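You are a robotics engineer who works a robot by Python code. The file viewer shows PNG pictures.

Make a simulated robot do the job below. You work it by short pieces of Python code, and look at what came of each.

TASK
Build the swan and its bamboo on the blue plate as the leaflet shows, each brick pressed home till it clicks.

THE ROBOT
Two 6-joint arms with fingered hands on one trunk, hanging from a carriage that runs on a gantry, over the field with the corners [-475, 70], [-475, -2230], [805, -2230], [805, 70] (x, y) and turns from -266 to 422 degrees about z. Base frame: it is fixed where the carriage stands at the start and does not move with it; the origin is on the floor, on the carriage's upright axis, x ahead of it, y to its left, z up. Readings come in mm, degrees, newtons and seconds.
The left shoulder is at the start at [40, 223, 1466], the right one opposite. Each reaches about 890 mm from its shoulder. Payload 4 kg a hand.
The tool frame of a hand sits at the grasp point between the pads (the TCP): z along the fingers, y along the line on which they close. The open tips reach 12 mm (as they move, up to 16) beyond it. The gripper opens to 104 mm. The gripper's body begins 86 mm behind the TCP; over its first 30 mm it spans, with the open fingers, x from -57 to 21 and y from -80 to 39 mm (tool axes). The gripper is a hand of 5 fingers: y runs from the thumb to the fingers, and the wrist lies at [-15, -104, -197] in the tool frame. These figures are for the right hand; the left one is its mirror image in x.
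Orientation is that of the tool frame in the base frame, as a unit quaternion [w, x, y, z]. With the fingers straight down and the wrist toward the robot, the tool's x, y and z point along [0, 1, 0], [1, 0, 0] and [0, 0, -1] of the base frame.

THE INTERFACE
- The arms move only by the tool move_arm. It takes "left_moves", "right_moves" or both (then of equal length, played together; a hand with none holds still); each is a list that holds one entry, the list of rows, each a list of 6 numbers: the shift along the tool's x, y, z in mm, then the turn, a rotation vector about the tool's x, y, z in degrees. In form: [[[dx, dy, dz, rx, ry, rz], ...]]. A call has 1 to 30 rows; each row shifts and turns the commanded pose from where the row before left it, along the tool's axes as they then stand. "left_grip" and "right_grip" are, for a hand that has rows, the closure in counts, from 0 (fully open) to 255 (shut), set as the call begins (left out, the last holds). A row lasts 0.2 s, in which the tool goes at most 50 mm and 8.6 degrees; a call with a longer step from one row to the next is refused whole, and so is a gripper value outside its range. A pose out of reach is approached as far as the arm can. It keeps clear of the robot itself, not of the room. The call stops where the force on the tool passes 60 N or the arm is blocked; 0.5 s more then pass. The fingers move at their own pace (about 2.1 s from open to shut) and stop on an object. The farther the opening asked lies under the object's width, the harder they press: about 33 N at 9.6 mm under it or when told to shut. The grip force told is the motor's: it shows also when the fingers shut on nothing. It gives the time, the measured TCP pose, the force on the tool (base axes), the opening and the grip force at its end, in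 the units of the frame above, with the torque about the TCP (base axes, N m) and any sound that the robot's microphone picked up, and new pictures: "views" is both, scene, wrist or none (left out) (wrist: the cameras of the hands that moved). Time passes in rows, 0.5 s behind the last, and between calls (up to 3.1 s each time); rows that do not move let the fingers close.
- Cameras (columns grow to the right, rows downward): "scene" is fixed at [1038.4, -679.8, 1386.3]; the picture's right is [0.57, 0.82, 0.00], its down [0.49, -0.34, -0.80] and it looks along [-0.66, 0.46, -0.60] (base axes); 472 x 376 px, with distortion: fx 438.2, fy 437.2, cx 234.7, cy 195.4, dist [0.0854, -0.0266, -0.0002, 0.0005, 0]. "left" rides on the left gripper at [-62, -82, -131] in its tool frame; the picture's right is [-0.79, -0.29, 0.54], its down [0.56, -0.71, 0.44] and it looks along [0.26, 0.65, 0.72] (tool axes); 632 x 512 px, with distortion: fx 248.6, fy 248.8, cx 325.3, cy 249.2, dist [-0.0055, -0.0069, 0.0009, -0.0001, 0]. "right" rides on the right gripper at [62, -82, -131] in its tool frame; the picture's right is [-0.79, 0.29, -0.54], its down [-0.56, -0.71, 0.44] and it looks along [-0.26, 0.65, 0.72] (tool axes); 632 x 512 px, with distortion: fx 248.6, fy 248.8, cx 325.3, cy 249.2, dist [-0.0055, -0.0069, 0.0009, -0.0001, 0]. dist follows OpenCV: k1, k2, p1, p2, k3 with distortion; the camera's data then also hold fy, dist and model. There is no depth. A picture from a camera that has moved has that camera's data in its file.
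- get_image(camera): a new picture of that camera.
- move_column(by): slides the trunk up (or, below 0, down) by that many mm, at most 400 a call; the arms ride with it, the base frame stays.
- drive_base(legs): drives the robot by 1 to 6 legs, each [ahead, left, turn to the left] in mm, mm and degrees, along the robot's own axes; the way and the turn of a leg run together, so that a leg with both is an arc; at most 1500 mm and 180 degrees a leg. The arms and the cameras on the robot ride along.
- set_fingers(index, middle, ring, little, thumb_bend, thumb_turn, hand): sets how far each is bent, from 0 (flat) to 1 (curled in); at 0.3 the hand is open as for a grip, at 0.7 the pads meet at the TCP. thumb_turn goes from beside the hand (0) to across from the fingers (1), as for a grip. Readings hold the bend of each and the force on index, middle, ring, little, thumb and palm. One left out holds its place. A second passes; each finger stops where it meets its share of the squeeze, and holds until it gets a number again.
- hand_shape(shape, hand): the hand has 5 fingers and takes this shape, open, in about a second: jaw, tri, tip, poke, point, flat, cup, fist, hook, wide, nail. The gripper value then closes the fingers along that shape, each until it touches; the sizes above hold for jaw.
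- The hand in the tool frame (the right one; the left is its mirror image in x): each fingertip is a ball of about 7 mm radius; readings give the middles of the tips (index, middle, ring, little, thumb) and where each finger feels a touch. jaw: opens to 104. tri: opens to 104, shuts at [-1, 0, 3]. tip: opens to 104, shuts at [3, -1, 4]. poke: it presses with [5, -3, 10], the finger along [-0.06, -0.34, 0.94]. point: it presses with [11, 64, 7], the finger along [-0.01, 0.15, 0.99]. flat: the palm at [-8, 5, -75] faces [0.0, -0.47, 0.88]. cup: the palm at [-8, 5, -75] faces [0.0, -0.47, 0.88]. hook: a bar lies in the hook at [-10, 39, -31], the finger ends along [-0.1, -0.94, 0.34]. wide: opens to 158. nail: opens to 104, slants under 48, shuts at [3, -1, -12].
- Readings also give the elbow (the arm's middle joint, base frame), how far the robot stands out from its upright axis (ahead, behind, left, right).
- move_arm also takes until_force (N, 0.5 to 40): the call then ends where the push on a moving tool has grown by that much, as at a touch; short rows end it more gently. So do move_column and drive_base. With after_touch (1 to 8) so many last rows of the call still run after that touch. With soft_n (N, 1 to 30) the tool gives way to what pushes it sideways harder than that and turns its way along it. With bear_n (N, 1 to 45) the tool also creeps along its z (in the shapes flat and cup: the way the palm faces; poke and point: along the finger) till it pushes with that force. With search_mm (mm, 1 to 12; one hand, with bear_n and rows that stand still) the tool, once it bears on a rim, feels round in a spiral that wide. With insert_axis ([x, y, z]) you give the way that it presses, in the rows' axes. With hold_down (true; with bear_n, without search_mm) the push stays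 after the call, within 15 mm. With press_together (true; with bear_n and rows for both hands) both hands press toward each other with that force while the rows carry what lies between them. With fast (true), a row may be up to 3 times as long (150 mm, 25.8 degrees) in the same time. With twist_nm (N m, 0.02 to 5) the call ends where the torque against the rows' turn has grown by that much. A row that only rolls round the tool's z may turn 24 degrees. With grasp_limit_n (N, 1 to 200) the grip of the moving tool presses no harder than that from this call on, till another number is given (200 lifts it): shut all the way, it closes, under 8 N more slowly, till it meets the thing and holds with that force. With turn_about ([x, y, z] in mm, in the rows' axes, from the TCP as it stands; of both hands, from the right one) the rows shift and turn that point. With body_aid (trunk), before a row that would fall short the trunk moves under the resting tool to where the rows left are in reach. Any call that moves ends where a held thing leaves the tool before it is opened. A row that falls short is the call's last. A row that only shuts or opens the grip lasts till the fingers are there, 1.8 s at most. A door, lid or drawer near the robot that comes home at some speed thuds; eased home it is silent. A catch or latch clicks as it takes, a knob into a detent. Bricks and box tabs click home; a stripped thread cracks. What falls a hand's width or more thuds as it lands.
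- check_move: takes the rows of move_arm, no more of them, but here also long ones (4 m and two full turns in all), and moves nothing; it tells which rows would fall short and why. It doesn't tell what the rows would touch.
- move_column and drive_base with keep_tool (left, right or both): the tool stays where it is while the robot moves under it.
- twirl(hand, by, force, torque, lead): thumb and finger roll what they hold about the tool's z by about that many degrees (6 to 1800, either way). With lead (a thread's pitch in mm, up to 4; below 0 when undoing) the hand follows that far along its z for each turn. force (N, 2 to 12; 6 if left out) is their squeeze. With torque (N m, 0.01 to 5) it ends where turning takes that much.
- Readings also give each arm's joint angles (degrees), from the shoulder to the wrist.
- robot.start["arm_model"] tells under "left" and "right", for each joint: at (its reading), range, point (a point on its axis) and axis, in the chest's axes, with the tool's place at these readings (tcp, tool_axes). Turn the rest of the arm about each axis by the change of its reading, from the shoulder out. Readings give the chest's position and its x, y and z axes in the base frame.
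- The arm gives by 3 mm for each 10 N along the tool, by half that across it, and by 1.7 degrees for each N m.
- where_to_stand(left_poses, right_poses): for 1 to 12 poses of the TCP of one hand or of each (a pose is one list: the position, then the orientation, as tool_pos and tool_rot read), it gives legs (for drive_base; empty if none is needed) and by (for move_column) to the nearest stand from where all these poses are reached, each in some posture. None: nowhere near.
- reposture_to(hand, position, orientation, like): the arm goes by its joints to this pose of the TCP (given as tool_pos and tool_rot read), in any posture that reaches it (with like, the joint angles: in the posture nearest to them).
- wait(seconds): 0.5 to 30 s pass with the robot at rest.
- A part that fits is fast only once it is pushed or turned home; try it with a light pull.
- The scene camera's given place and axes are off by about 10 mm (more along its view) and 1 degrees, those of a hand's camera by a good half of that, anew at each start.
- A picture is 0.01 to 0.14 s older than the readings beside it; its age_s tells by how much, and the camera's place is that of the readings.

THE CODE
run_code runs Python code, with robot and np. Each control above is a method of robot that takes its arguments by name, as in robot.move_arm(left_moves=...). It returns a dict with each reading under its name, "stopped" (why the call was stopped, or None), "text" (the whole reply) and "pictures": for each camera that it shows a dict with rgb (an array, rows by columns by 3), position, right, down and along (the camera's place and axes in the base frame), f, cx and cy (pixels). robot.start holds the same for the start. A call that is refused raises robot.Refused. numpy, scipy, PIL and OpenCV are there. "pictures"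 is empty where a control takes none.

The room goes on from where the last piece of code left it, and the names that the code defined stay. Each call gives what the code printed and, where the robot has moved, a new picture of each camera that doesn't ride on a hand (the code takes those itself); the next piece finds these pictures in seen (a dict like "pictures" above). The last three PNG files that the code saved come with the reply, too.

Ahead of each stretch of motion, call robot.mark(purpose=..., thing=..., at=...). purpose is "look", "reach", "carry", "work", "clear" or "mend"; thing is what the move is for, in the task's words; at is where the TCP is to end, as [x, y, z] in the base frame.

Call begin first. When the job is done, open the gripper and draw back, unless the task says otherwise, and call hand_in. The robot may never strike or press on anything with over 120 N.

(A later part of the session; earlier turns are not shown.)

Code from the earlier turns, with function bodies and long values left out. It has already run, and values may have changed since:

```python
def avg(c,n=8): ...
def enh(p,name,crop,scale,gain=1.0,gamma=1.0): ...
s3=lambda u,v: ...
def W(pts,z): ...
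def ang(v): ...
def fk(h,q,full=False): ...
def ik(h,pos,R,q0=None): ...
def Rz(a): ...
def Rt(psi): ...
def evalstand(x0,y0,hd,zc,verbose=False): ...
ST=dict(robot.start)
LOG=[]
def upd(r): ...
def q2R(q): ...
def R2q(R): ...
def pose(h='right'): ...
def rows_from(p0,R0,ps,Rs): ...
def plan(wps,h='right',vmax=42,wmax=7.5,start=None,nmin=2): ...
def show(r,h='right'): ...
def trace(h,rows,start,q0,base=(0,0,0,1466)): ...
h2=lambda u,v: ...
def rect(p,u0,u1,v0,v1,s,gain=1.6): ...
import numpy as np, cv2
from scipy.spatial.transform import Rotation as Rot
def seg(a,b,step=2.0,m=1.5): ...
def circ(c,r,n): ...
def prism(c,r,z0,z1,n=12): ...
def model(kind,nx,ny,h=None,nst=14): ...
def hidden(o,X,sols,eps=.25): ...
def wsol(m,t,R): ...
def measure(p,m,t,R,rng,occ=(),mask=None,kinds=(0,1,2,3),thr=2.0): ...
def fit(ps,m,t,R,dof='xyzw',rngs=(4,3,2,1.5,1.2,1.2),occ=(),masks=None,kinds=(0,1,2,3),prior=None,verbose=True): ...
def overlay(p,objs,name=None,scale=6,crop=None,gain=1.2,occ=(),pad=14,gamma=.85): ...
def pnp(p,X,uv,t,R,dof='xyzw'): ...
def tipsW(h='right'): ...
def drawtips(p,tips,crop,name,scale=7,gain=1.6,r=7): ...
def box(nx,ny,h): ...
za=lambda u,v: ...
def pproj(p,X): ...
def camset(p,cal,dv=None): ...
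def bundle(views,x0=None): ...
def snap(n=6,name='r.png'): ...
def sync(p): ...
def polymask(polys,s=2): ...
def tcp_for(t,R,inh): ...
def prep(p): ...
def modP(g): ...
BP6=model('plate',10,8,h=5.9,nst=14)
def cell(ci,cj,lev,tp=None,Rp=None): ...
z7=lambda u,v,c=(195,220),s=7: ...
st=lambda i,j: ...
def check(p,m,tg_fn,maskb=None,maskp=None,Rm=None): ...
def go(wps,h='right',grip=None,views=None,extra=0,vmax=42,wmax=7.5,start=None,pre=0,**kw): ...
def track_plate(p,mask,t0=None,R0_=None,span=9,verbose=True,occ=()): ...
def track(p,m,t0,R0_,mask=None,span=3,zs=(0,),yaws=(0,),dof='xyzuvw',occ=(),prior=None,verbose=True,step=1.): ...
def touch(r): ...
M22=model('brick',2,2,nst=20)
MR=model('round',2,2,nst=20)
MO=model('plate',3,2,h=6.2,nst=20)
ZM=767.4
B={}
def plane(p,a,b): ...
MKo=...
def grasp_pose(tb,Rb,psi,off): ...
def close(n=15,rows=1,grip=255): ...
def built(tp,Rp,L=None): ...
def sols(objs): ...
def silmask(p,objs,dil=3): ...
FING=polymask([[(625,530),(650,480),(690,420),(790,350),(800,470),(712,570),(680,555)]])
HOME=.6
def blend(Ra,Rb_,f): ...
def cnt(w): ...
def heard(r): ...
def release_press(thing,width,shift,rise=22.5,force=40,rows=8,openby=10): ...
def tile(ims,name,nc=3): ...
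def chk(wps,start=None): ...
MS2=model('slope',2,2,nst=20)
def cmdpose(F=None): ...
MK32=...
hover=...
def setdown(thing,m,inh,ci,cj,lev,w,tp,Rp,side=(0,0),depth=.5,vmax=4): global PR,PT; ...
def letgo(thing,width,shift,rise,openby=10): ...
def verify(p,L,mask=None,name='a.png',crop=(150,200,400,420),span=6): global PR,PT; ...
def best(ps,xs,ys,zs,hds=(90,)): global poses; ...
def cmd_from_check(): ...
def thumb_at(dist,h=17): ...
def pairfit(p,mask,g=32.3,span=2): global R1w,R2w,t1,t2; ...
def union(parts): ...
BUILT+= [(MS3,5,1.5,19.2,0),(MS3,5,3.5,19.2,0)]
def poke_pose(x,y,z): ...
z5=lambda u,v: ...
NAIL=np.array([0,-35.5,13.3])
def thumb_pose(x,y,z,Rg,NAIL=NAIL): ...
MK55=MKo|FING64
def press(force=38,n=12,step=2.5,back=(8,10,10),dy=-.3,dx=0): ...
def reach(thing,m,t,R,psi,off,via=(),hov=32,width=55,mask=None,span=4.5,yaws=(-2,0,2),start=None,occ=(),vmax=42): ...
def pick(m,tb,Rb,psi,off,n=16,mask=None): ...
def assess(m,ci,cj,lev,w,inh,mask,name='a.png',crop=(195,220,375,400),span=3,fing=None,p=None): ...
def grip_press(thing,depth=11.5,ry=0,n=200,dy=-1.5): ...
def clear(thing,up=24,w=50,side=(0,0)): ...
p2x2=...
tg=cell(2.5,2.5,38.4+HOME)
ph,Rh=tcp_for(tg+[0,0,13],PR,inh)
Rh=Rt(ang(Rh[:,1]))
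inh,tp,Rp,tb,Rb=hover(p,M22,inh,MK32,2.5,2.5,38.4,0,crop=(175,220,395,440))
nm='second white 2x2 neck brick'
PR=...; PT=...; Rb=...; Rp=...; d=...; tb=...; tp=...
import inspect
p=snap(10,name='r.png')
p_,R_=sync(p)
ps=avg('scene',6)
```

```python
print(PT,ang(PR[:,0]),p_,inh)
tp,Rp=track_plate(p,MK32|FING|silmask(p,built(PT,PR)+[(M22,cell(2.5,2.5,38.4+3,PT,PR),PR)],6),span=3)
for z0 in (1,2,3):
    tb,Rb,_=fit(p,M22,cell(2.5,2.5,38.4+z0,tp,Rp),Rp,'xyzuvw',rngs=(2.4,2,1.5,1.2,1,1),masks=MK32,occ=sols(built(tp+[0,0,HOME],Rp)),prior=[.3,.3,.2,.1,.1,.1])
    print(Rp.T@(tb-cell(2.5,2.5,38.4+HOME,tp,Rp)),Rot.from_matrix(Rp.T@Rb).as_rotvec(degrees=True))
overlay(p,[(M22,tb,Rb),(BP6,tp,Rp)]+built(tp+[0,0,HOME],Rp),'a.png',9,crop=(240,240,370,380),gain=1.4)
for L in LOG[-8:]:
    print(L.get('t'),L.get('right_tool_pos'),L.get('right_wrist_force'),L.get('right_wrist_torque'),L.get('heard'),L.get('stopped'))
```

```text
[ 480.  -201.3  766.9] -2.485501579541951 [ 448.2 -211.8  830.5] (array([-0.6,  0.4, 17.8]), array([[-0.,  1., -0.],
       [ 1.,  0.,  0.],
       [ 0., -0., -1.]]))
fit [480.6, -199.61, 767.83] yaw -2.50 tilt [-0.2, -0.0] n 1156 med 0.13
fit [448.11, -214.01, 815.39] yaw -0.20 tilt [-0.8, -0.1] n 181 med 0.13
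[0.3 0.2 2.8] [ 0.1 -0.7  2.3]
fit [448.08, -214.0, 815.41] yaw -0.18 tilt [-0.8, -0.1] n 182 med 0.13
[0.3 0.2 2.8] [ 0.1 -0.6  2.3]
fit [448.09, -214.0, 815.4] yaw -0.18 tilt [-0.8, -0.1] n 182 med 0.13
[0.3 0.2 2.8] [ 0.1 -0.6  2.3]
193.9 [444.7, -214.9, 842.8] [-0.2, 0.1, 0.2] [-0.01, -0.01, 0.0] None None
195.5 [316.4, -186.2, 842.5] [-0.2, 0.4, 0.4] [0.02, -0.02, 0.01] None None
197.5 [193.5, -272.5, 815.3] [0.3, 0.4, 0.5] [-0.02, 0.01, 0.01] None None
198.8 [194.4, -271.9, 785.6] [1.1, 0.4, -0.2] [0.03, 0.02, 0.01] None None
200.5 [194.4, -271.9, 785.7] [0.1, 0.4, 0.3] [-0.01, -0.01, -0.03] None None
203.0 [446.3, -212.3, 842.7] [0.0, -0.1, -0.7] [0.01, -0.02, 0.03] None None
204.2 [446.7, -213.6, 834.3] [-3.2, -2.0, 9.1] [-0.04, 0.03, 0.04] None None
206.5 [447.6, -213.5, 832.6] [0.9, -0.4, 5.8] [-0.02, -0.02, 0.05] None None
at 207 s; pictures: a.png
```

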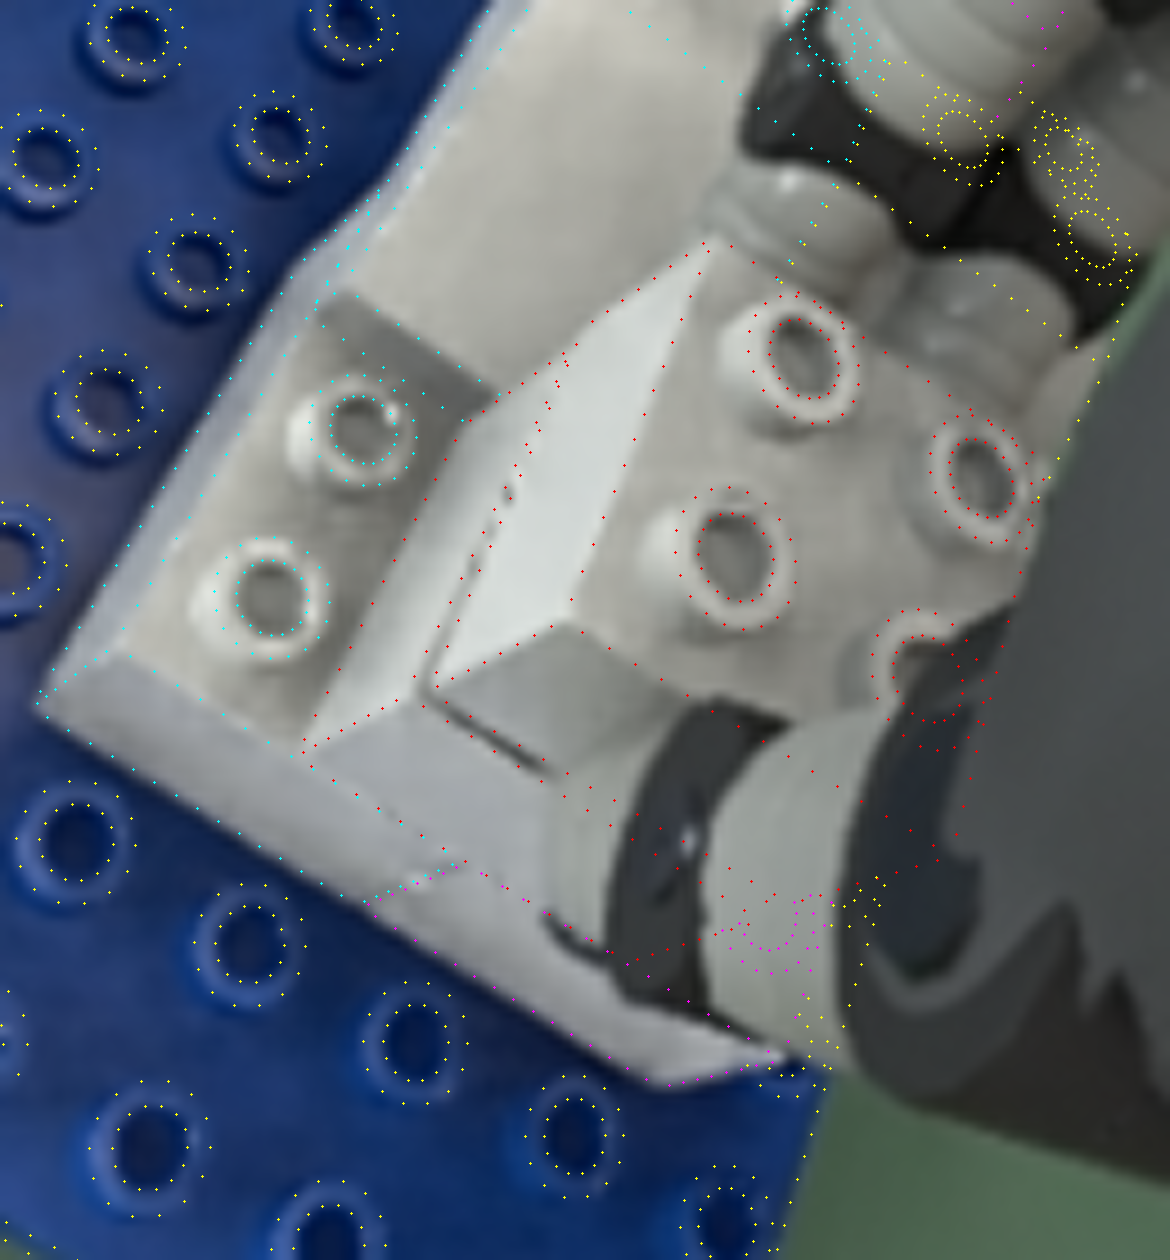

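```python
PT,PR=tp*1,Rz(ang(Rp[:,0]))
p_,R_=pose()
Rg=Rt(-2.5)
tg=thumb_pose(-32,-16,57.6+3+4.5+4,Rg); print(tg,p_)
robot.mark(purpose='work',thing='second white neck brick',at=list(map(float,thumb_pose(-32,-16,57.6,Rg))))
r=go([(p_+[0,0,2.5],R_),(p_+[0,0,14],R_),(np.r_[p_[:2]+[6,0],tg[2]+1],Rg),(tg,Rg)],grip=cnt(55),pre=2,vmax=14,extra=1); touch(r)
p=snap(6,name=None); p_,R_=sync(p)
tp,Rp=track_plate(p,MK55|FING|silmask(p,built(PT,PR)+[(M22,cell(2.5,2.5,38.4+3,PT,PR),PR)],6),span=3)
tb,Rb,_=fit(p,M22,cell(2.5,2.5,38.4+3,tp,Rp),Rp,'xyzuvw',rngs=(2.4,2,1.5,1.2,1,1),masks=MK55,occ=sols(built(tp+[0,0,HOME],Rp)),prior=[.3,.3,.2,.1,.1,.1])
print(Rp.T@(tb-cell(2.5,2.5,38.4+HOME,tp,Rp)),Rot.from_matrix(Rp.T@Rb).as_rotvec(degrees=True))
print('nail in plate',Rp.T@(p_+R_@NAIL-tp)-[0,0,5.9+HOME])
overlay(p,[(M22,tb,Rb),(BP6,tp,Rp)]+built(tp+[0,0,HOME],Rp),'a.png',5,crop=(180,220,420,460),gain=1.4)
```

```text
[ 483.4 -215.7  856.7] [ 448.2 -211.8  830.5]
t 210.6 stopped None | pos [ 482.9 -218.4  855.7] psi -2.76 zax [-0.005, -0.013, -1.0] F [0.0, 0.1, 0.3] T [0.01, 0.0, 0.0] w 54.8 gf 0.0 ff [0.0, 0.0, 0.0, 0.1, 0.0, 0.0]
   > right joints allow a turn about the tool's z of: [100.0, -80.0]
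   > stops so far: 1
   tips [[9.2, 34.8, 4.2], [-10.1, 34.5, 3.4], [-26.2, -7.2, -55.8], [-42.8, -10.2, -61.8], [0.1, -36.9, 3.5]] touch None meanF None
fit [480.76, -200.44, 767.94] yaw -2.49 tilt [-0.1, 0.1] n 1196 med 0.14
fit [448.25, -215.55, 815.93] yaw -2.49 tilt [-3.0, 1.3] n 177 med 0.13
[ 0.3 -0.6  3.1] [-1.1 -3.  -0. ]
nail in plate [-31.5 -17.8  66.6]
at 211 s; pictures: scene, a.png
```

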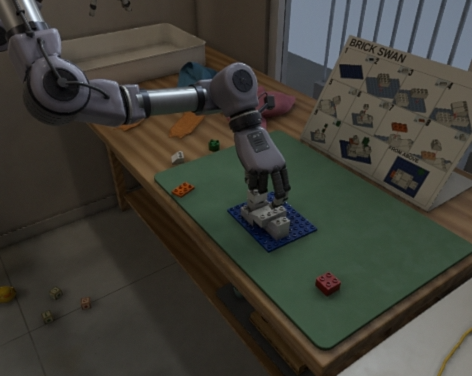

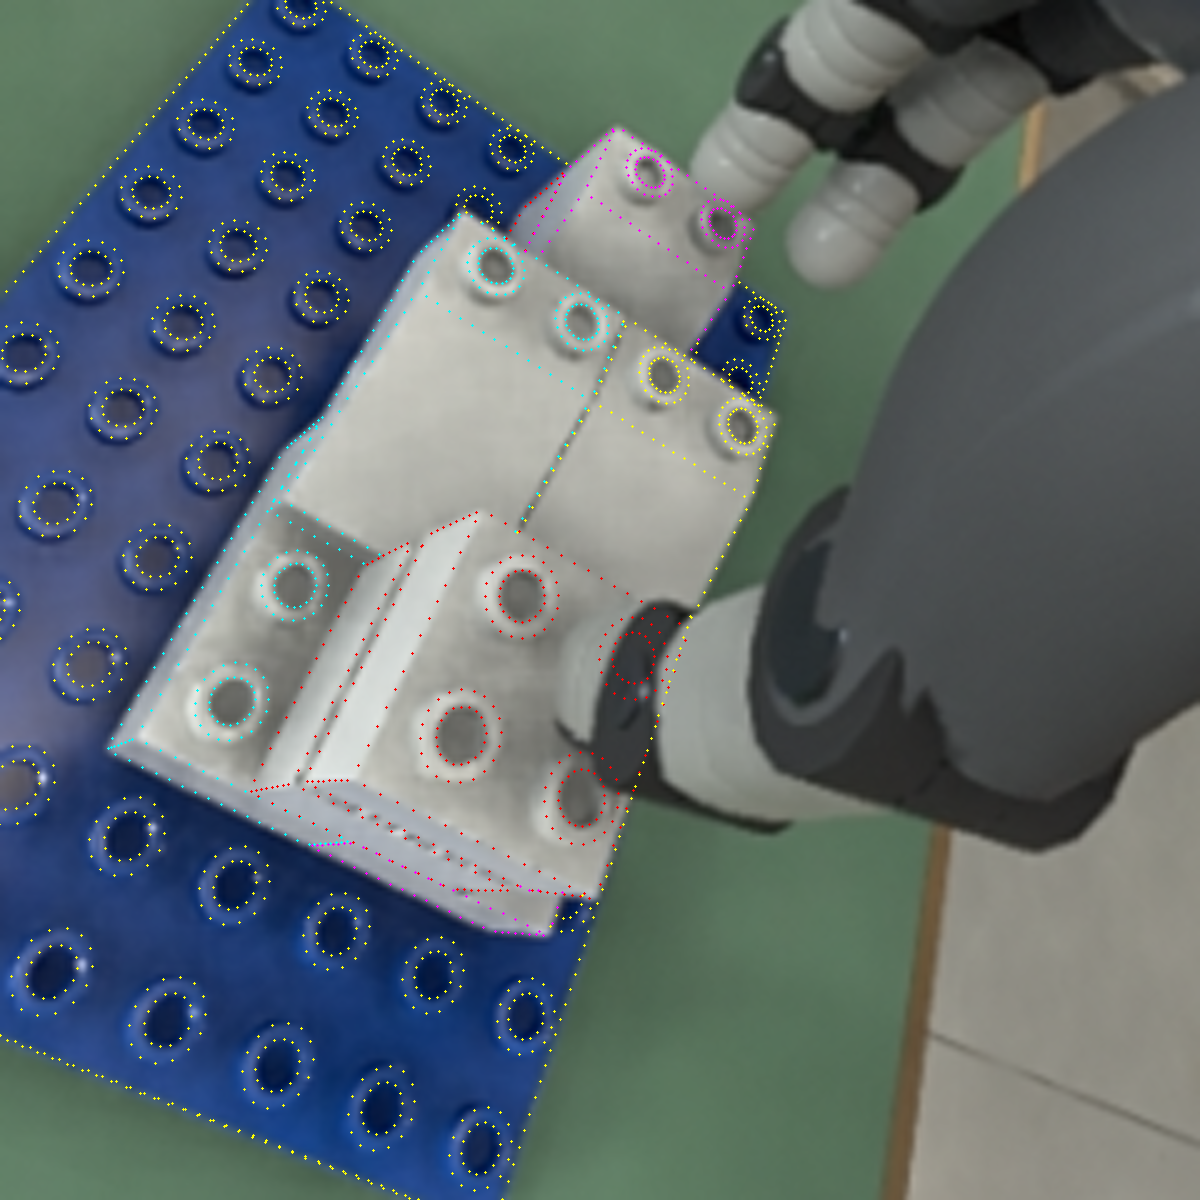

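```python
PT,PR=tp*1,Rz(ang(Rp[:,0]))
rows=[[.9,-.3,2.5,0,0,0]]*2+[[0,-.3,2.5,0,0,0]]*9+[[0,0,-b,0,0,0] for b in (8,10,10)]
r=upd(robot.move_arm(right_moves=[rows],until_force=30,after_touch=3)); show(r); touch(r)
BUILT.append((M22,2.5,2.5,38.4,0))
p=snap(6,name=None); p_,R_=sync(p)
tp,Rp=verify(p,[-1],MK55,crop=(180,220,420,460))
```

```text
t 214.4 stopped None | pos [ 481.7 -216.4  871.8] psi -3.0 zax [-0.0, -0.008, -1.0] F [0.1, 1.0, -0.5] T [0.01, 0.01, 0.02] w 54.6 gf 0.1 ff [0.0, 0.0, 0.0, 0.1, 0.1, 0.0]
   > right joints allow a turn about the tool's z of: [110.0, -80.0]
   > a touch in row 11; it went on from row 12
   > heard: click
   > stops so far: 1
   tips [[9.2, 34.8, 4.2], [-10.1, 34.5, 3.4], [-26.2, -7.2, -55.8], [-42.8, -10.2, -61.8], [0.1, -34.9, 3.1]] touch None meanF None
fit [480.49, -199.03, 767.73] yaw -3.16 tilt [-0.1, 0.1] n 1229 med 0.13
-1 brick - home [-0.3  0.  -0.1] rot [ 0.2  0.5 -0.2]
at 214 s; pictures: scene, a.png
```

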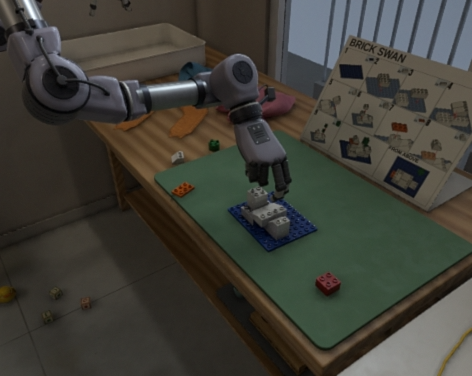

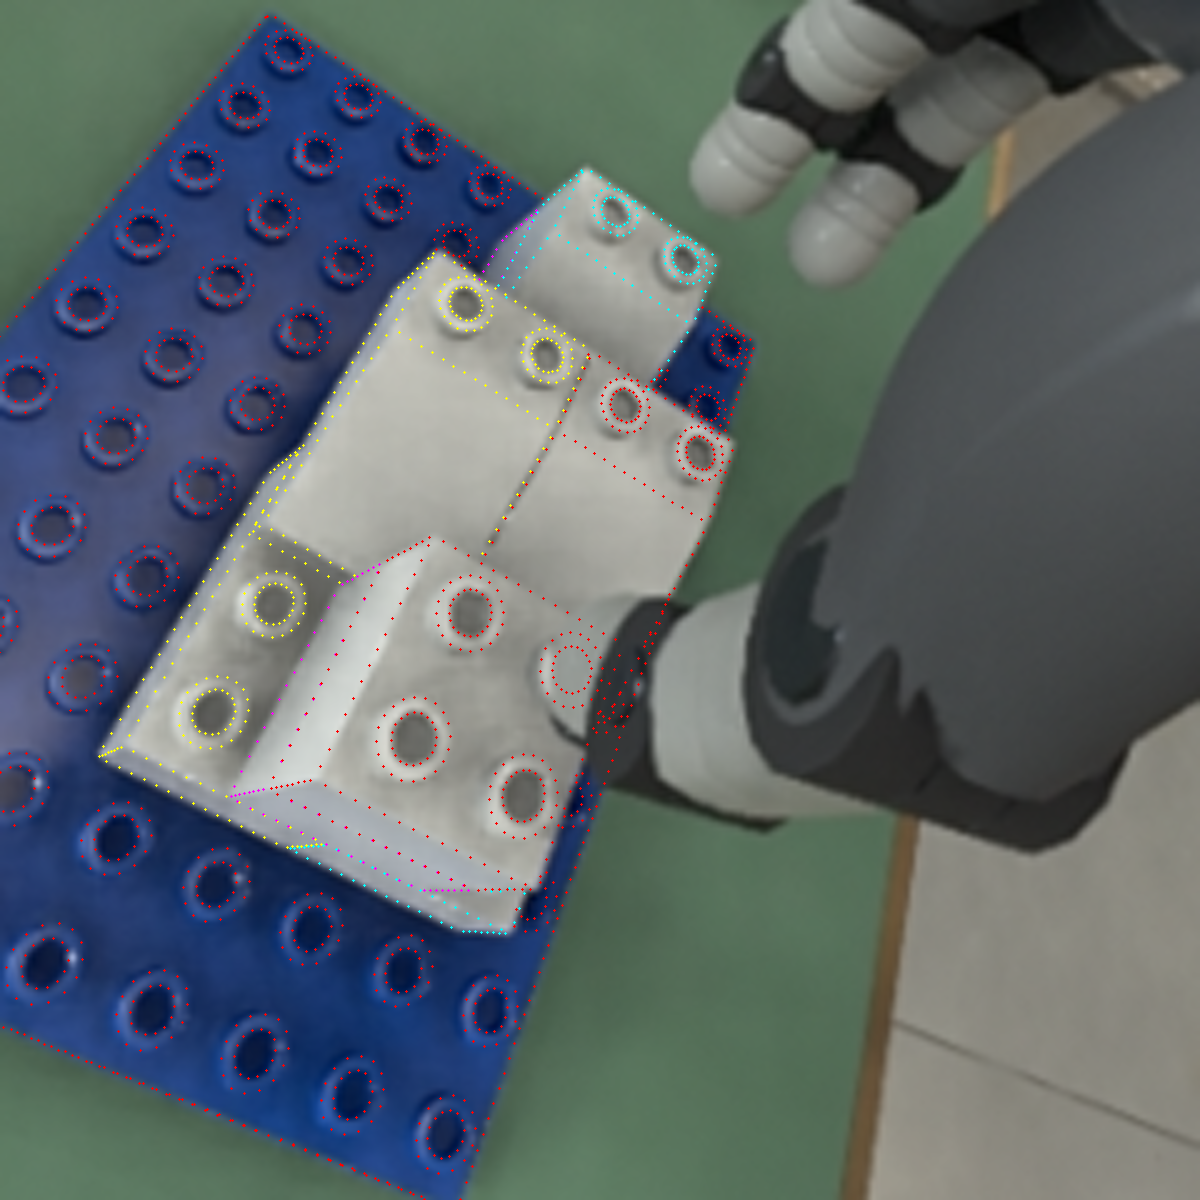

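```python
for L in LOG:
    t=L.get('right_touch')
    if t is not None: print(L['t'],L.get('right_width'),L.get('right_grip_force'),L.get('right_finger forces'),'tips',[L['right_fingertips'][i] for i in (0,1,4)],'touch',[t[i] for i in (0,1,4)],L.get('right_wrist_force'))
print(B['orange'],B['sA'],ZM)
print(MO.keys(), MO['P'].min(0),MO['P'].max(0), MR['P'].min(0),MR['P'].max(0))
```

```text
28.1 33.4 [10.1, 10.2, 0.0, 0.0, 20.3, 0.0] tips [[6.7, 20.2, 4.2], [-10.4, 20.2, 1.7], [0.0, -20.4, 1.7]] touch [[7.8, 16.6, 3.4], [-9.5, 16.8, 2.6], [-0.3, -15.6, 1.7]] [0.3, -0.2, -1.2]
22.3 23.3 32.9 [15.6, 15.9, 0.0, 0.0, 31.5, 0.0] tips [[6.7, 20.2, 4.2], [-10.4, 20.2, 1.7], [-1.1, -20.6, 2.0]] touch [[6.9, 16.0, 4.1], [-10.1, 15.7, 3.5], [-0.6, -15.1, 0.8]] [-0.1, 0.0, 0.2]
23.1 22.8 33.0 [16.2, 14.0, 0.0, 0.0, 30.0, 0.0] tips [[6.7, 20.2, 4.2], [-10.4, 20.2, 1.7], [0.9, -19.6, 3.6]] touch [[7.1, 16.2, 4.7], [-9.7, 16.1, 3.6], [-0.6, -16.1, 2.6]] [1.2, -1.2, -0.5]
40.0 22.8 33.5 [28.0, 15.3, 0.0, 0.0, 32.1, 0.1] tips [[6.2, 17.5, 2.8], [-9.7, 17.8, 2.7], [-0.9, -22.1, 3.8]] touch [[5.6, 14.8, 5.3], [-9.4, 14.7, 3.7], [-0.7, -17.6, 4.0]] [0.0, 1.0, 4.2]
41.3 23.7 33.1 [31.9, 14.2, 0.0, 0.0, 41.2, 0.1] tips [[7.4, 17.1, 2.3], [-10.4, 16.8, 2.5], [-1.0, -22.7, 3.4]] touch [[4.9, 14.7, 7.1], [-9.9, 12.5, 1.2], [-1.5, -19.6, 3.8]] [-3.6, -5.9, 26.7]
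43.7 41.7 0.1 [0.0, 1.4, 0.0, 0.1, 0.1, 0.1] tips [[7.5, 26.4, 4.0], [-10.4, 31.4, 4.3], [-0.4, -28.2, 2.8]] touch [None, [-13.3, 35.4, 8.9], None] [0.4, -0.4, 2.3]
44.6 41.7 10.0 [1.2, 6.7, 0.0, 0.0, 23.6, 0.0] tips [[7.9, 24.9, 4.0], [-10.3, 27.9, 3.8], [0.2, -28.1, 1.6]] touch [[5.7, 23.4, 8.1], [-13.9, 28.2, 10.2], [-0.3, -29.6, 9.4]] [-3.9, -1.4, 20.2]
45.3 33.8 32.4 [16.2, 14.1, 0.0, 0.0, 43.8, 0.1] tips [[8.0, 23.4, 3.5], [-10.3, 27.9, 3.8], [-0.1, -27.4, 3.3]] touch [[5.8, 24.8, 11.3], [-13.5, 26.4, 11.6], [-0.3, -28.9, 9.7]] [-4.6, -2.4, 20.1]
46.7 32.7 33.3 [18.0, 13.3, 0.1, 0.0, 44.6, 0.0] tips [[8.0, 23.4, 3.5], [-10.3, 27.9, 3.8], [-0.1, -27.4, 3.3]] touch [[5.5, 24.1, 11.1], [-13.9, 25.6, 11.0], [0.2, -29.0, 9.3]] [-4.3, -3.2, 26.9]
48.0 38.2 7.5 [3.1, 4.1, 0.0, 0.1, 7.5, 0.0] tips [[8.3, 25.8, 4.2], [-10.3, 27.9, 3.8], [-0.1, -27.4, 3.3]] touch [[11.7, 26.4, 11.6], [-13.8, 26.9, 11.8], [-0.8, -29.1, 10.9]] [-0.6, -0.4, 1.5]
52.1 22.6 32.6 [15.8, 15.4, 0.0, 0.0, 31.2, 0.0] tips [[6.7, 19.0, 4.3], [-10.2, 18.6, 3.4], [0.4, -21.7, 2.3]] touch [[7.4, 15.2, 4.2], [-9.5, 15.7, 5.2], [0.2, -16.2, 2.6]] [0.9, 0.8, -0.2]
53.7 22.1 32.4 [15.3, 15.0, 0.0, 0.0, 50.8, 0.0] tips [[6.7, 16.9, 3.3], [-10.0, 16.5, 3.4], [-0.3, -22.6, 3.2]] touch [[7.1, 13.1, 3.1], [-10.8, 12.5, 2.8], [0.0, -21.1, 4.8]] [-3.2, -6.9, 29.4]
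59.1 0.0 33.1 [0.0, 0.0, 0.0, 0.0, 64.9, 0.1] tips [[4.9, 0.3, 3.9], [-10.5, -5.4, -0.4], [-1.2, -4.7, 2.0]] touch [None, None, [0.7, -5.5, 5.4]] [-3.4, -10.0, 38.9]
64.9 42.2 15.9 [5.7, 5.6, 0.1, 0.1, 11.3, 0.0] tips [[7.6, 27.6, 4.2], [-9.7, 27.2, 4.0], [0.1, -30.7, 3.3]] touch [[7.2, 22.2, 3.9], [-10.5, 22.2, 4.1], [-0.5, -25.7, 3.0]] [0.3, -0.9, -0.6]
67.8 40.0 17.1 [8.0, 7.8, 0.0, 0.0, 15.7, 0.0] tips [[7.7, 25.5, 3.7], [-10.0, 25.9, 2.7], [0.1, -30.7, 3.3]] touch [[8.1, 22.0, 3.9], [-10.3, 20.8, 4.0], [0.3, -25.1, 2.4]] [1.0, -0.2, 0.1]
69.0 39.9 15.7 [8.1, 7.9, 0.1, 0.1, 17.2, 0.0] tips [[7.7, 25.5, 3.7], [-10.0, 25.9, 2.7], [0.1, -30.7, 3.3]] touch [[8.1, 21.2, 3.9], [-10.0, 21.5, 3.7], [0.2, -25.6, 2.7]] [-2.1, -2.3, 7.4]
73.8 0.2 16.1 [0.0, 0.0, 0.0, 0.0, 59.4, 0.1] tips [[4.8, -1.7, 2.2], [-10.2, -1.9, -0.3], [-1.9, -7.8, 1.1]] touch [None, None, [-2.4, -7.1, 6.4]] [-5.0, -4.1, 38.9]
79.1 26.0 16.2 [7.3, 7.1, 0.0, 0.0, 14.4, 0.0] tips [[6.4, 18.6, 3.9], [-10.0, 18.6, 3.6], [-0.2, -22.0, 2.6]] touch [[6.7, 13.3, 4.6], [-9.9, 14.5, 4.0], [0.2, -17.3, 2.6]] [0.2, -0.8, -0.4]
82.9 25.6 16.0 [7.4, 7.2, 0.0, 0.0, 14.7, 0.0] tips [[6.4, 18.6, 3.9], [-10.0, 18.6, 3.6], [-0.2, -22.0, 2.6]] touch [[6.0, 13.9, 3.8], [-9.4, 14.2, 3.6], [0.0, -16.2, 3.4]] [-0.5, -0.3, -0.6]
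83.9 25.6 16.0 [7.9, 7.5, 0.0, 0.0, 16.8, 0.0] tips [[6.4, 18.6, 3.9], [-10.0, 18.6, 3.6], [-0.2, -22.0, 2.6]] touch [[6.6, 14.7, 3.8], [-10.2, 14.5, 4.7], [-0.2, -18.5, 3.3]] [0.0, -1.9, 7.3]
98.9 26.3 12.1 [5.8, 5.2, 0.1, 0.1, 11.0, 0.1] tips [[6.8, 19.3, 4.3], [-9.6, 18.9, 4.1], [-0.2, -22.8, 3.8]] touch [[6.3, 15.1, 4.0], [-9.7, 13.8, 4.4], [0.0, -17.3, 2.5]] [0.1, 0.9, -0.1]
101.1 26.0 13.0 [5.8, 5.4, 0.1, 0.0, 11.0, 0.0] tips [[6.8, 19.3, 4.3], [-9.6, 18.9, 4.1], [-0.2, -22.8, 3.8]] touch [[7.3, 15.1, 4.3], [-9.8, 14.8, 3.7], [-0.1, -16.5, 2.7]] [0.1, -0.8, -0.2]
102.0 26.1 11.9 [5.8, 5.5, 0.1, 0.0, 11.6, 0.0] tips [[6.8, 19.3, 4.3], [-9.6, 18.9, 4.1], [-0.2, -22.8, 3.8]] touch [[7.6, 14.5, 3.9], [-10.1, 14.1, 3.3], [-0.1, -16.9, 3.3]] [-0.3, 0.0, 3.3]
122.2 55.2 20.2 [9.8, 9.7, 0.0, 0.0, 19.5, 0.0] tips [[9.5, 34.2, 4.5], [-9.6, 33.7, 4.2], [0.2, -37.8, 3.1]] touch [[8.7, 30.6, 4.5], [-10.2, 30.8, 4.9], [-0.4, -32.9, 3.7]] [0.2, 0.4, 0.4]
126.9 55.2 20.1 [10.0, 9.4, 0.0, 0.0, 19.5, 0.0] tips [[9.5, 34.2, 4.5], [-9.6, 33.7, 4.2], [0.2, -37.8, 3.1]] touch [[8.4, 29.2, 4.5], [-9.3, 29.3, 4.1], [-0.1, -33.1, 3.3]] [-0.8, 0.3, 0.0]
133.0 55.1 19.8 [9.7, 9.5, 0.0, 0.1, 19.4, 0.1] tips [[9.5, 34.2, 4.5], [-9.6, 33.7, 4.2], [0.2, -37.8, 3.1]] touch [[8.6, 29.5, 3.8], [-8.7, 30.0, 3.4], [0.1, -32.9, 2.5]] [0.2, 0.4, 0.2]
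138.0 55.2 19.9 [9.3, 8.5, 0.1, 0.0, 20.8, 0.0] tips [[9.5, 34.2, 4.5], [-9.6, 33.7, 4.2], [0.2, -37.8, 3.1]] touch [[8.4, 29.2, 4.0], [-9.8, 29.3, 3.7], [0.1, -34.0, 3.1]] [-0.7, -2.9, 7.7]
143.8 46.6 32.6 [16.5, 16.9, 0.0, 0.1, 39.5, 0.0] tips [[8.0, 30.4, 4.2], [-9.4, 30.8, 3.7], [-1.3, -39.5, 3.2]] touch [[7.0, 26.8, 3.8], [-10.0, 27.4, 3.5], [-0.6, -36.4, 2.9]] [-2.2, -5.9, 25.9]
171.1 24.1 20.2 [10.2, 9.3, 0.0, 0.1, 19.6, 0.0] tips [[7.2, 18.1, 3.4], [-10.1, 18.5, 4.0], [0.2, -21.9, 3.9]] touch [[7.5, 14.4, 4.2], [-10.8, 15.3, 3.6], [-0.2, -17.6, 2.9]] [-0.6, 0.2, 1.0]
173.3 23.8 20.1 [10.2, 9.0, 0.0, 0.0, 19.4, 0.0] tips [[7.2, 18.1, 3.4], [-10.1, 18.5, 4.0], [0.2, -21.9, 3.9]] touch [[7.2, 13.8, 3.5], [-9.6, 13.9, 3.2], [0.1, -17.3, 3.2]] [0.1, -0.5, -0.2]
174.6 23.8 20.3 [10.3, 9.2, 0.0, 0.0, 21.7, 0.1] tips [[7.2, 18.8, 3.3], [-9.8, 18.6, 2.8], [0.2, -21.9, 3.9]] touch [[7.5, 14.2, 4.2], [-10.3, 13.4, 2.9], [-1.0, -18.1, 2.5]] [-1.0, -2.0, 7.8]
176.9 21.1 32.9 [17.0, 15.3, 0.1, 0.1, 31.8, 0.0] tips [[7.2, 18.8, 3.3], [-9.6, 17.7, 3.2], [-1.5, -21.4, 2.5]] touch [[7.4, 13.6, 3.8], [-10.1, 13.2, 2.7], [-1.0, -18.7, 2.1]] [0.6, 0.3, 1.4]
184.9 27.2 15.5 [2.5, 3.8, 0.1, 0.0, 6.5, 0.1] tips [[6.9, 19.3, 4.3], [-9.7, 17.8, 4.3], [0.6, -24.7, 3.1]] touch [[7.2, 14.3, 3.9], [-9.7, 13.1, 4.0], [-0.7, -18.4, 3.0]] [-0.7, 0.7, 1.0]
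188.2 24.9 15.6 [7.0, 9.0, 0.1, 0.1, 15.9, 0.1] tips [[6.9, 19.3, 4.3], [-9.7, 17.8, 4.3], [-0.2, -22.8, 2.9]] touch [[6.6, 13.4, 3.8], [-9.8, 14.1, 4.3], [-0.2, -17.4, 3.4]] [-0.5, 0.6, 0.6]
189.2 25.2 16.4 [6.8, 8.5, 0.0, 0.1, 17.3, 0.1] tips [[6.8, 17.6, 4.6], [-9.7, 17.8, 4.3], [-0.2, -22.8, 2.9]] touch [[6.3, 13.4, 3.6], [-10.5, 13.1, 4.3], [0.4, -18.2, 3.0]] [-0.5, -1.2, 6.6]
191.6 21.2 28.4 [12.3, 14.3, 0.0, 0.0, 27.0, 0.0] tips [[6.7, 17.4, 3.3], [-10.2, 17.5, 4.4], [-0.2, -22.8, 2.9]] touch [[7.1, 12.2, 2.4], [-10.0, 13.5, 2.7], [1.2, -19.1, 2.5]] [-2.1, -0.4, 1.5]
200.5 26.4 17.9 [5.3, 6.5, 0.0, 0.0, 11.8, 0.1] tips [[7.0, 20.3, 4.2], [-9.9, 20.2, 3.8], [0.6, -21.9, 3.1]] touch [[7.3, 15.7, 4.2], [-10.2, 14.9, 4.2], [0.0, -16.6, 2.7]] [0.1, 0.4, 0.3]
203.0 24.6 17.9 [8.2, 9.3, 0.1, 0.0, 17.6, 0.0] tips [[7.0, 20.3, 4.2], [-9.9, 19.0, 4.2], [0.0, -20.8, 2.3]] touch [[6.6, 14.6, 3.8], [-9.5, 14.8, 3.9], [0.1, -16.9, 3.0]] [0.0, -0.1, -0.7]
204.2 25.7 18.0 [8.1, 9.5, 0.0, 0.0, 20.0, 0.0] tips [[7.8, 19.1, 3.8], [-10.7, 18.5, 3.5], [0.3, -22.4, 3.0]] touch [[6.3, 14.0, 2.7], [-10.3, 14.5, 4.2], [0.0, -17.4, 2.6]] [-3.2, -2.0, 9.1]
206.5 22.8 27.5 [12.2, 14.6, 0.0, 0.0, 27.2, 0.1] tips [[7.4, 18.7, 2.8], [-9.4, 17.9, 4.0], [-0.8, -21.3, 3.5]] touch [[7.0, 14.0, 2.5], [-9.6, 14.1, 2.7], [-0.8, -18.4, 2.9]] [0.9, -0.4, 5.8]
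(array([ 271.7, -304.7,  767.4]), array([[-0.3, -1. ,  0. ],
       [ 1. , -0.3,  0. ],
       [ 0. ,  0. ,  1. ]])) (array([ 132.2, -239.9,  756.6]), array([[ 0.4, -0.9,  0. ],
       [ 0.9,  0.4,  0. ],
       [ 0. ,  0. ,  1. ]])) 767.4
dict_keys(['P', 'T', 'K', 'sol', 'studs']) [-23.8 -15.8   0. ] [23.8 15.8 10.5] [-15.7 -15.7   0. ] [15.7 15.7 23.2]
at 214 s; pictures: none, as the robot has not moved
```

```python
t,R=B['orange']; psiO=ang(R[:,0])-90; offO=(6,-.8,11.5)
pg,Rg=grasp_pose(t,R,psiO,offO); print(pg,psiO)
via=[(np.array([410,-248,868.]),Rt(4))]
chk(via+[(pg+[0,0,32],Rg),(pg,Rg),(np.array([400,-240,870.]),Rt(70)),(cell(2.5,2.5,57.6)+[0,0,12],Rt(87))])
p,tb,Rb=reach('orange beak plate',MO,t,R,psiO,offO,via=via,hov=30,width=55)
```

```text
[ 274.3 -310.2  778.9] 18.129819267138288
every row is in reach
right fingertips at the last pose, as now bent (base frame): [[439.0, -179.0, 841.0], [458.0, -180.0, 841.0], [472.0, -223.0, 901.0], [488.0, -227.0, 906.0], [445.0, -250.0, 842.0]]
t 216.6 stopped None | pos [ 273.2 -311.9  810.6] psi 18.39 zax [-0.004, 0.001, -1.0] F [-0.6, 0.0, 0.4] T [0.0, 0.03, 0.0] w 54.8 gf 0.0 ff [0.1, 0.0, 0.0, 0.0, 0.0, 0.0]
   > right joints allow a turn about the tool's z of: [60.0, -210.0]
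   > stops so far: 1
[-28.2, 6.9, 0.0, 108.9, -30.8, -73.0, 83.0]
fit [271.48, -301.96, 765.91] yaw 107.85 tilt [0.0, 0.0] n 322 med 0.13
in hand [ 9.1  1.8 42.3]
at 217 s; pictures: scene, r.png, a.png
```

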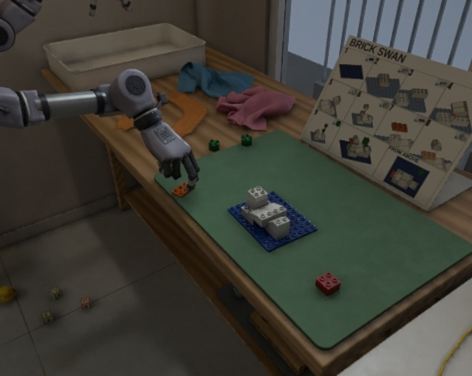

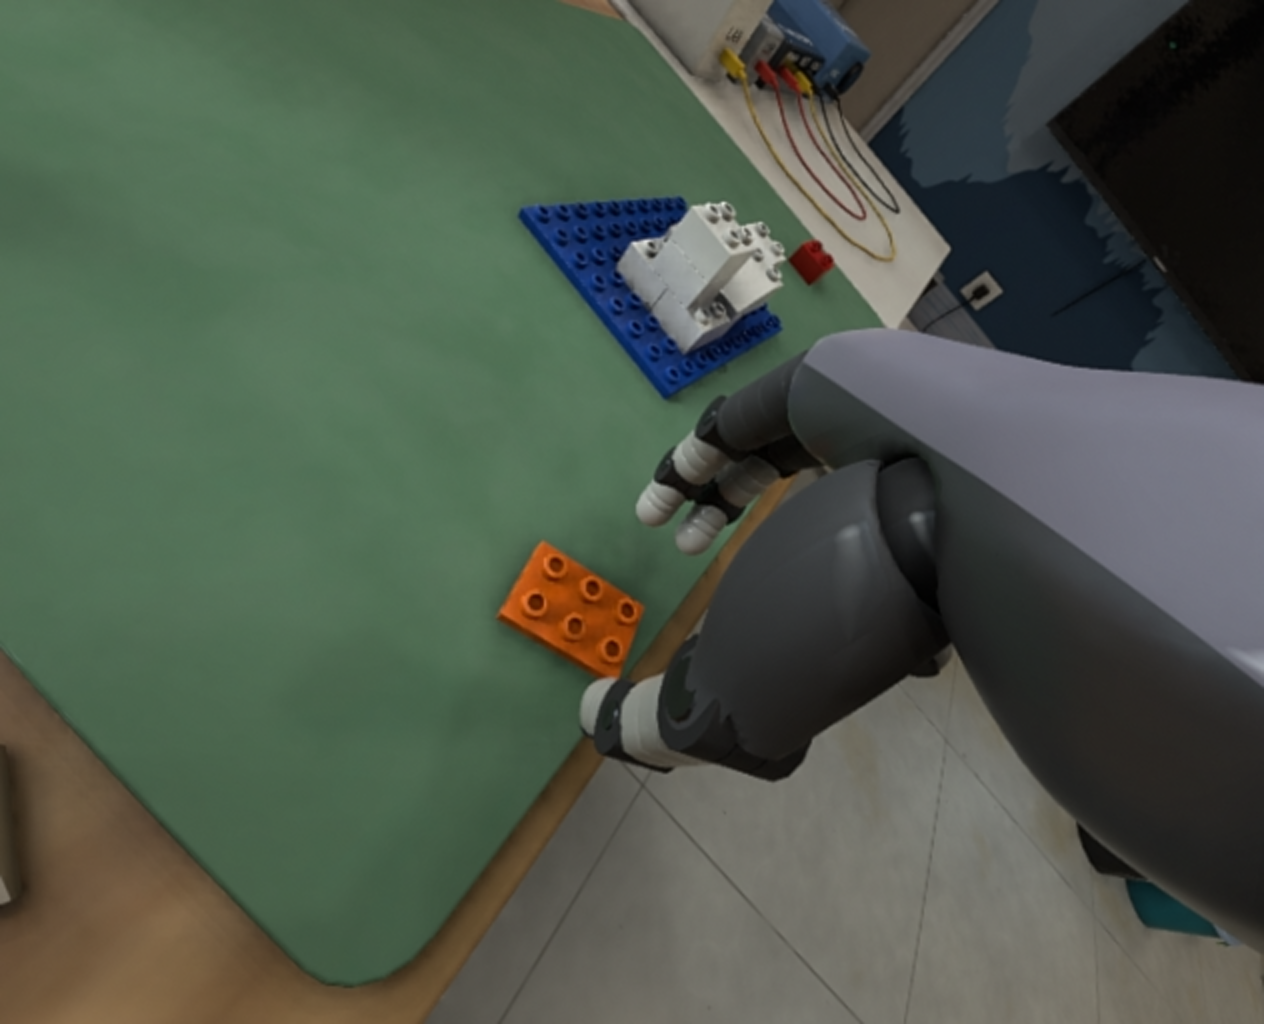

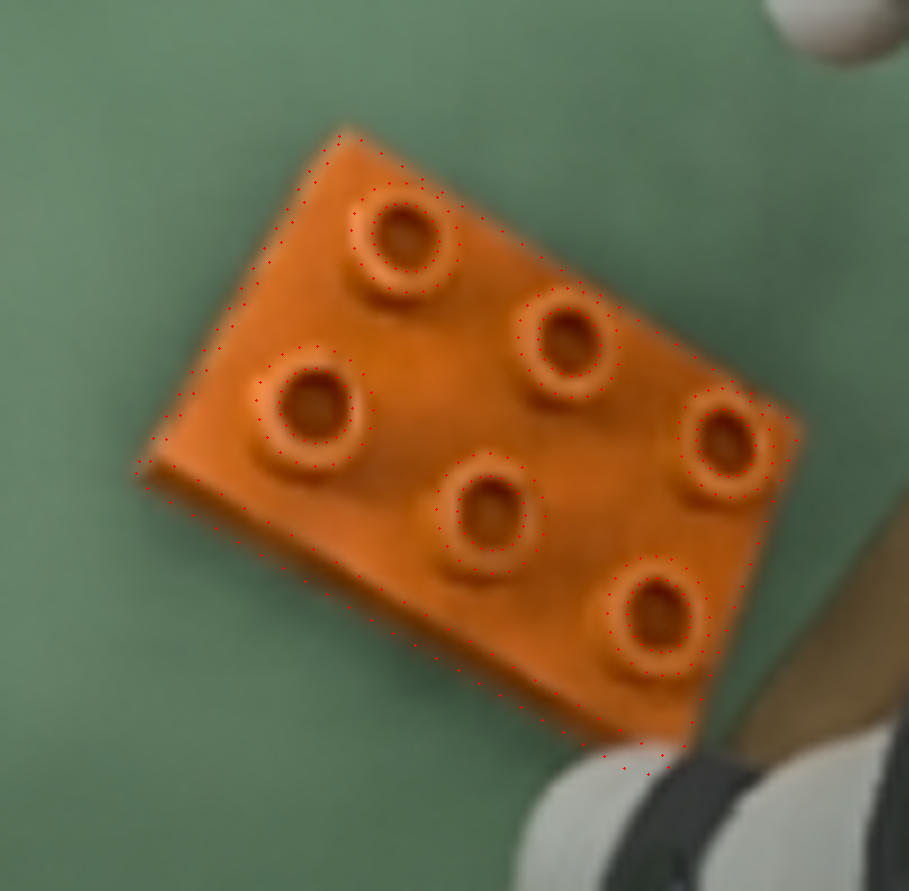

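```python
from PIL import Image
im=np.array(p['rgb'],float)[262:346,240:332]
g=np.clip((im/255)**0.6*255,0,255).astype(np.uint8)
Image.fromarray(g).resize((92*12,84*12),Image.BICUBIC).save('b.png')
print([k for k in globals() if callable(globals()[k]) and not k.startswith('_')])
print(MO['sol'], np.unique(MO['K']), np.unique(np.round(MO['P'][:,2],1))[:20])
```

```text
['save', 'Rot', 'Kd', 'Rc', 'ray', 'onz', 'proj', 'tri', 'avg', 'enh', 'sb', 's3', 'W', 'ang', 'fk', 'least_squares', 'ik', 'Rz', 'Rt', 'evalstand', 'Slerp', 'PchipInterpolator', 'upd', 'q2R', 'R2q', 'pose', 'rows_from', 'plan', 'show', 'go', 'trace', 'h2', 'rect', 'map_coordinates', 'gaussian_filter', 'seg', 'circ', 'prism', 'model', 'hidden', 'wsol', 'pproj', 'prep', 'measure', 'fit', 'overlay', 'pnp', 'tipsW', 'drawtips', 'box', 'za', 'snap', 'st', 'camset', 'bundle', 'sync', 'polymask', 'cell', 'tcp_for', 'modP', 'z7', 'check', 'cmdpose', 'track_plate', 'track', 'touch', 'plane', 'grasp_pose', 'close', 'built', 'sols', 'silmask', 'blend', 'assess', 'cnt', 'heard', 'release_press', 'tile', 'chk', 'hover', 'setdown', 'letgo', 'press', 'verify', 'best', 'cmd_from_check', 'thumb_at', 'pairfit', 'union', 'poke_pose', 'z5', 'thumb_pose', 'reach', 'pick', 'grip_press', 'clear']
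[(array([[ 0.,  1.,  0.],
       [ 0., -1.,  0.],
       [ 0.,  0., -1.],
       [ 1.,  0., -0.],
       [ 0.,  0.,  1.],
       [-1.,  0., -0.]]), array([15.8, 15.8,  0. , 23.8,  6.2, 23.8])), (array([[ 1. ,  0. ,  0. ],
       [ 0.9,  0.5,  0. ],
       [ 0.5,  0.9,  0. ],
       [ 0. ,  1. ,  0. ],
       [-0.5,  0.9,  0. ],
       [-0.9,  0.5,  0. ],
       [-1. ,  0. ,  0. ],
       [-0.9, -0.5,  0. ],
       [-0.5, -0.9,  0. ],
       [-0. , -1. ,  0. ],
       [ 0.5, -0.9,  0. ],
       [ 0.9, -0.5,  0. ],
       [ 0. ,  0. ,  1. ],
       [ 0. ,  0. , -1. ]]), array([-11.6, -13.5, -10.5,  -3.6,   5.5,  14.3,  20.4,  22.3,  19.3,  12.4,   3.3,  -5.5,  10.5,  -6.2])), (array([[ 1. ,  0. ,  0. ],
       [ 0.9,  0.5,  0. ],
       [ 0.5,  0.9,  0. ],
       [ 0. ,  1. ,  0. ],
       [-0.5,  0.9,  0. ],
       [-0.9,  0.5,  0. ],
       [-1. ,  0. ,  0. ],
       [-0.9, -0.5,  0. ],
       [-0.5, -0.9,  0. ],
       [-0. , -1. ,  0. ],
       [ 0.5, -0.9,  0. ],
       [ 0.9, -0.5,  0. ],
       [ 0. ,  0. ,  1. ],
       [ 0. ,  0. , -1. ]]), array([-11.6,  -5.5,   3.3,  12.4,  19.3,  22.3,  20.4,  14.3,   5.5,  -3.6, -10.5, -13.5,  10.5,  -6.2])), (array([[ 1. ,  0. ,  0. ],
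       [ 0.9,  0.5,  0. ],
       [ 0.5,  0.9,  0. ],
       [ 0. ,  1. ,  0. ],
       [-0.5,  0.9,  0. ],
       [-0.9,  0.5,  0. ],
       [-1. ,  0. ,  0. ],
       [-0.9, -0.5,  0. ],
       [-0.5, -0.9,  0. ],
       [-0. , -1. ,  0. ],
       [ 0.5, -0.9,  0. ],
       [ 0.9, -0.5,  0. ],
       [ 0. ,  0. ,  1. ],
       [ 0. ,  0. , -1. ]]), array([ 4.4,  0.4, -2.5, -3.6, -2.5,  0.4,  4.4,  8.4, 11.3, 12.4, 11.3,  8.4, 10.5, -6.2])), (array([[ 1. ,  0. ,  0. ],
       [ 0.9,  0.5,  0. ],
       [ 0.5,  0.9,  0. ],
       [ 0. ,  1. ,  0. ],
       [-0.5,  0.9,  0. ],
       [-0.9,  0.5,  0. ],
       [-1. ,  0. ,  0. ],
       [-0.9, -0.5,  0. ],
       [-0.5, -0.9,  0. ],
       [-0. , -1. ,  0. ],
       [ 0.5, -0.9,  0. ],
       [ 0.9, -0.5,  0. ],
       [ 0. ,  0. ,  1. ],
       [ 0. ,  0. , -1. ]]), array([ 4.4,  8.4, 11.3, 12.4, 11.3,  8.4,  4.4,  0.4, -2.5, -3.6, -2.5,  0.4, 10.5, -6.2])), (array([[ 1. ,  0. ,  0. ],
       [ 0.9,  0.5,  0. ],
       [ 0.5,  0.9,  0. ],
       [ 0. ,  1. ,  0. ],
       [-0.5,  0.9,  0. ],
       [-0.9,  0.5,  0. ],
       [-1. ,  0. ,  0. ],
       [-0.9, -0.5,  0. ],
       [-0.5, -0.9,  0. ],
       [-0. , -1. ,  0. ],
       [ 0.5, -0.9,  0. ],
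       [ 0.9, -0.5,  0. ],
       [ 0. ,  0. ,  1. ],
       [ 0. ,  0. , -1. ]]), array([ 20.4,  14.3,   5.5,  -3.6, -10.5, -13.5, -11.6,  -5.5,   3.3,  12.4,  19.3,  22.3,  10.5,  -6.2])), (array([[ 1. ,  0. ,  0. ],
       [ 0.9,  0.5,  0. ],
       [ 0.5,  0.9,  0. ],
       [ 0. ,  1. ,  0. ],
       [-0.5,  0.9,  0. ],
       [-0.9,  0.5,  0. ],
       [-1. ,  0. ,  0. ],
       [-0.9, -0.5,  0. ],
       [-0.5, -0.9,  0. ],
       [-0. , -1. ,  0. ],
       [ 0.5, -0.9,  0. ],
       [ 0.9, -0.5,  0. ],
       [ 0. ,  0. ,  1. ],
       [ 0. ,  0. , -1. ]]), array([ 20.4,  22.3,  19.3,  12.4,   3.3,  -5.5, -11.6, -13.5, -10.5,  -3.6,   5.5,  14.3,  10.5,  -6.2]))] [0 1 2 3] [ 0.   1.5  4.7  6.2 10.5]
at 217 s; pictures: b.png
```

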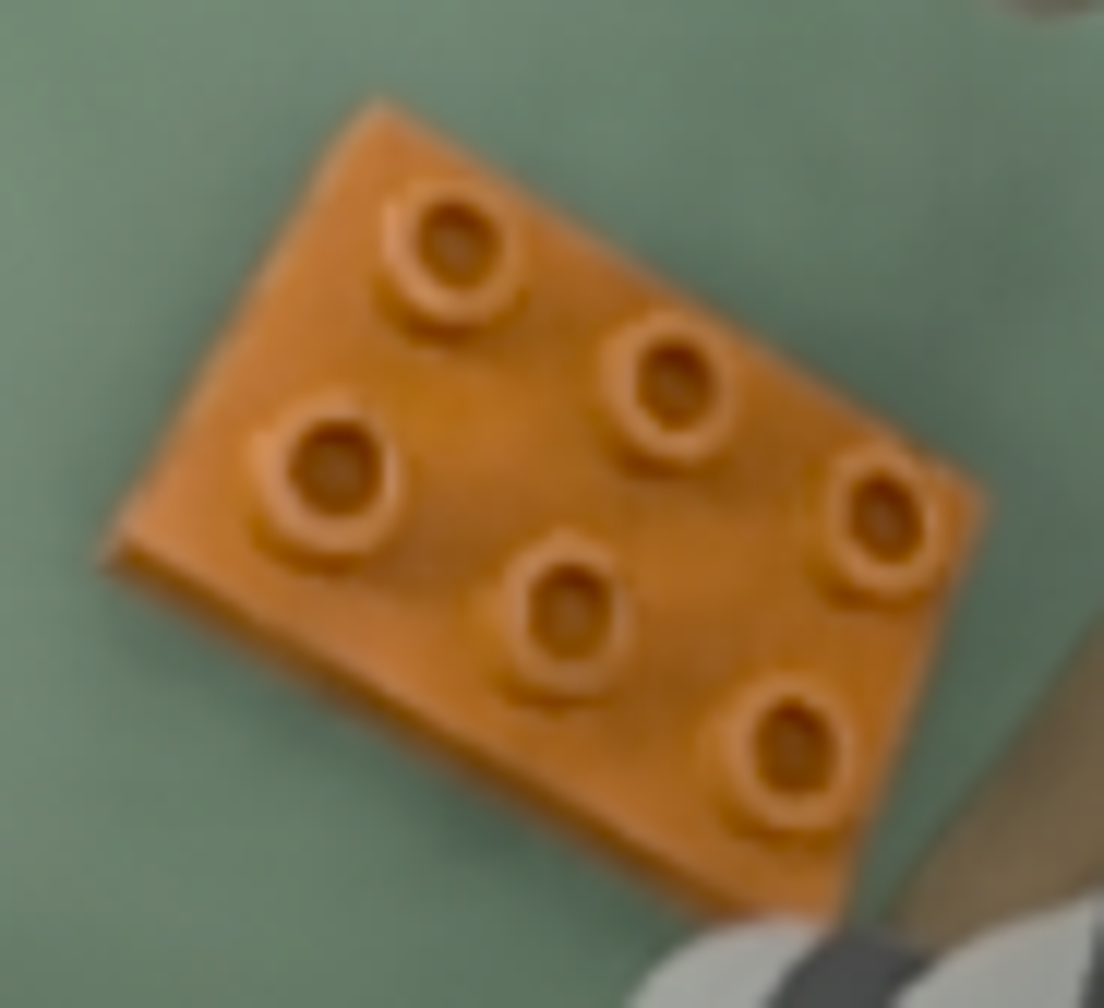

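```python
def bp(p,uv,z):
    from scipy.optimize import least_squares
    s=least_squares(lambda xy: pproj(p,np.array([[xy[0],xy[1],z]]))[0]-uv,[270,-300]); return s.x
print([bp(p,np.array(u),766.5) for u in [(320,326),(295,366),(260,420),(345,295)]])
pg,Rg=grasp_pose(tb,Rb,ang(Rb[:,0])-90,offO); print(pg,'thumb',pg+Rg@[0,-29,0],'middle',pg+Rg@[-10,28,0])
robot.mark(purpose='reach',thing='orange beak plate',at=list(map(float,pg)))
p_,R_=pose()
rows=plan([(pg+[0,0,12],Rg),(pg+[0,0,3.5],Rg)],'right',12,7.5)+[[0,0,1.5,0,0,0]]*6
r=upd(robot.move_arm(right_moves=[rows],right_grip=cnt(42),until_force=2.5)); show(r); touch(r)
p=snap(4,name=None); p_,R_=sync(p)
tb,Rb=track(p,MO,tb,Rb,MK32|MKo,span=2,zs=(0,1),dof='xyzw'); print('in hand',R_.T@(tb-p_),p_); overlay(p,[(MO,tb,Rb)],'a.png',8,crop=(225,230,385,390),gain=1.3)
```

```text
[array([ 282.3, -331.9]), array([ 247.2, -334.9]), array([ 211. , -337.4]), array([ 322.2, -332.9])]
[ 274.1 -307.4  777.4] thumb [ 246.5 -316.3  777.4] middle [ 303.8 -308.4  777.4]
t 218.9 stopped stopped in row 6 (right hand): the force on the tool changed by as much as was asked; the commanded pose now lies on the row's line, as far along as the tool got | pos [ 273.9 -309.6  782.5] psi 18.23 zax [0.002, -0.004, -1.0] F [-0.6, 0.1, -0.1] T [0.01, 0.03, -0.02] w 42.5 gf 0.1 ff [0.3, 0.0, 0.0, 0.0, 0.3, 0.0]
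   > right joints allow a turn about the tool's z of: [70.0, -210.0]
   > stops so far: 1
   > stopped in row 6 (right hand): the force on the tool changed by as much as was asked; the commanded pose now lies on the row's line, as far along as the tool got
   tips [[7.9, 27.6, 4.7], [-10.0, 28.3, 3.9], [-25.8, -6.5, -55.0], [-42.8, -10.2, -61.8], [0.4, -28.9, 3.0]] touch None meanF None
fit [272.16, -302.82, 766.6] yaw 108.02 tilt [0.0, 0.0] n 271 med 0.13
in hand [ 7.  -2.  13.8] [ 276.2 -308.7  780.4]
at 219 s; pictures: scene, a.png
```

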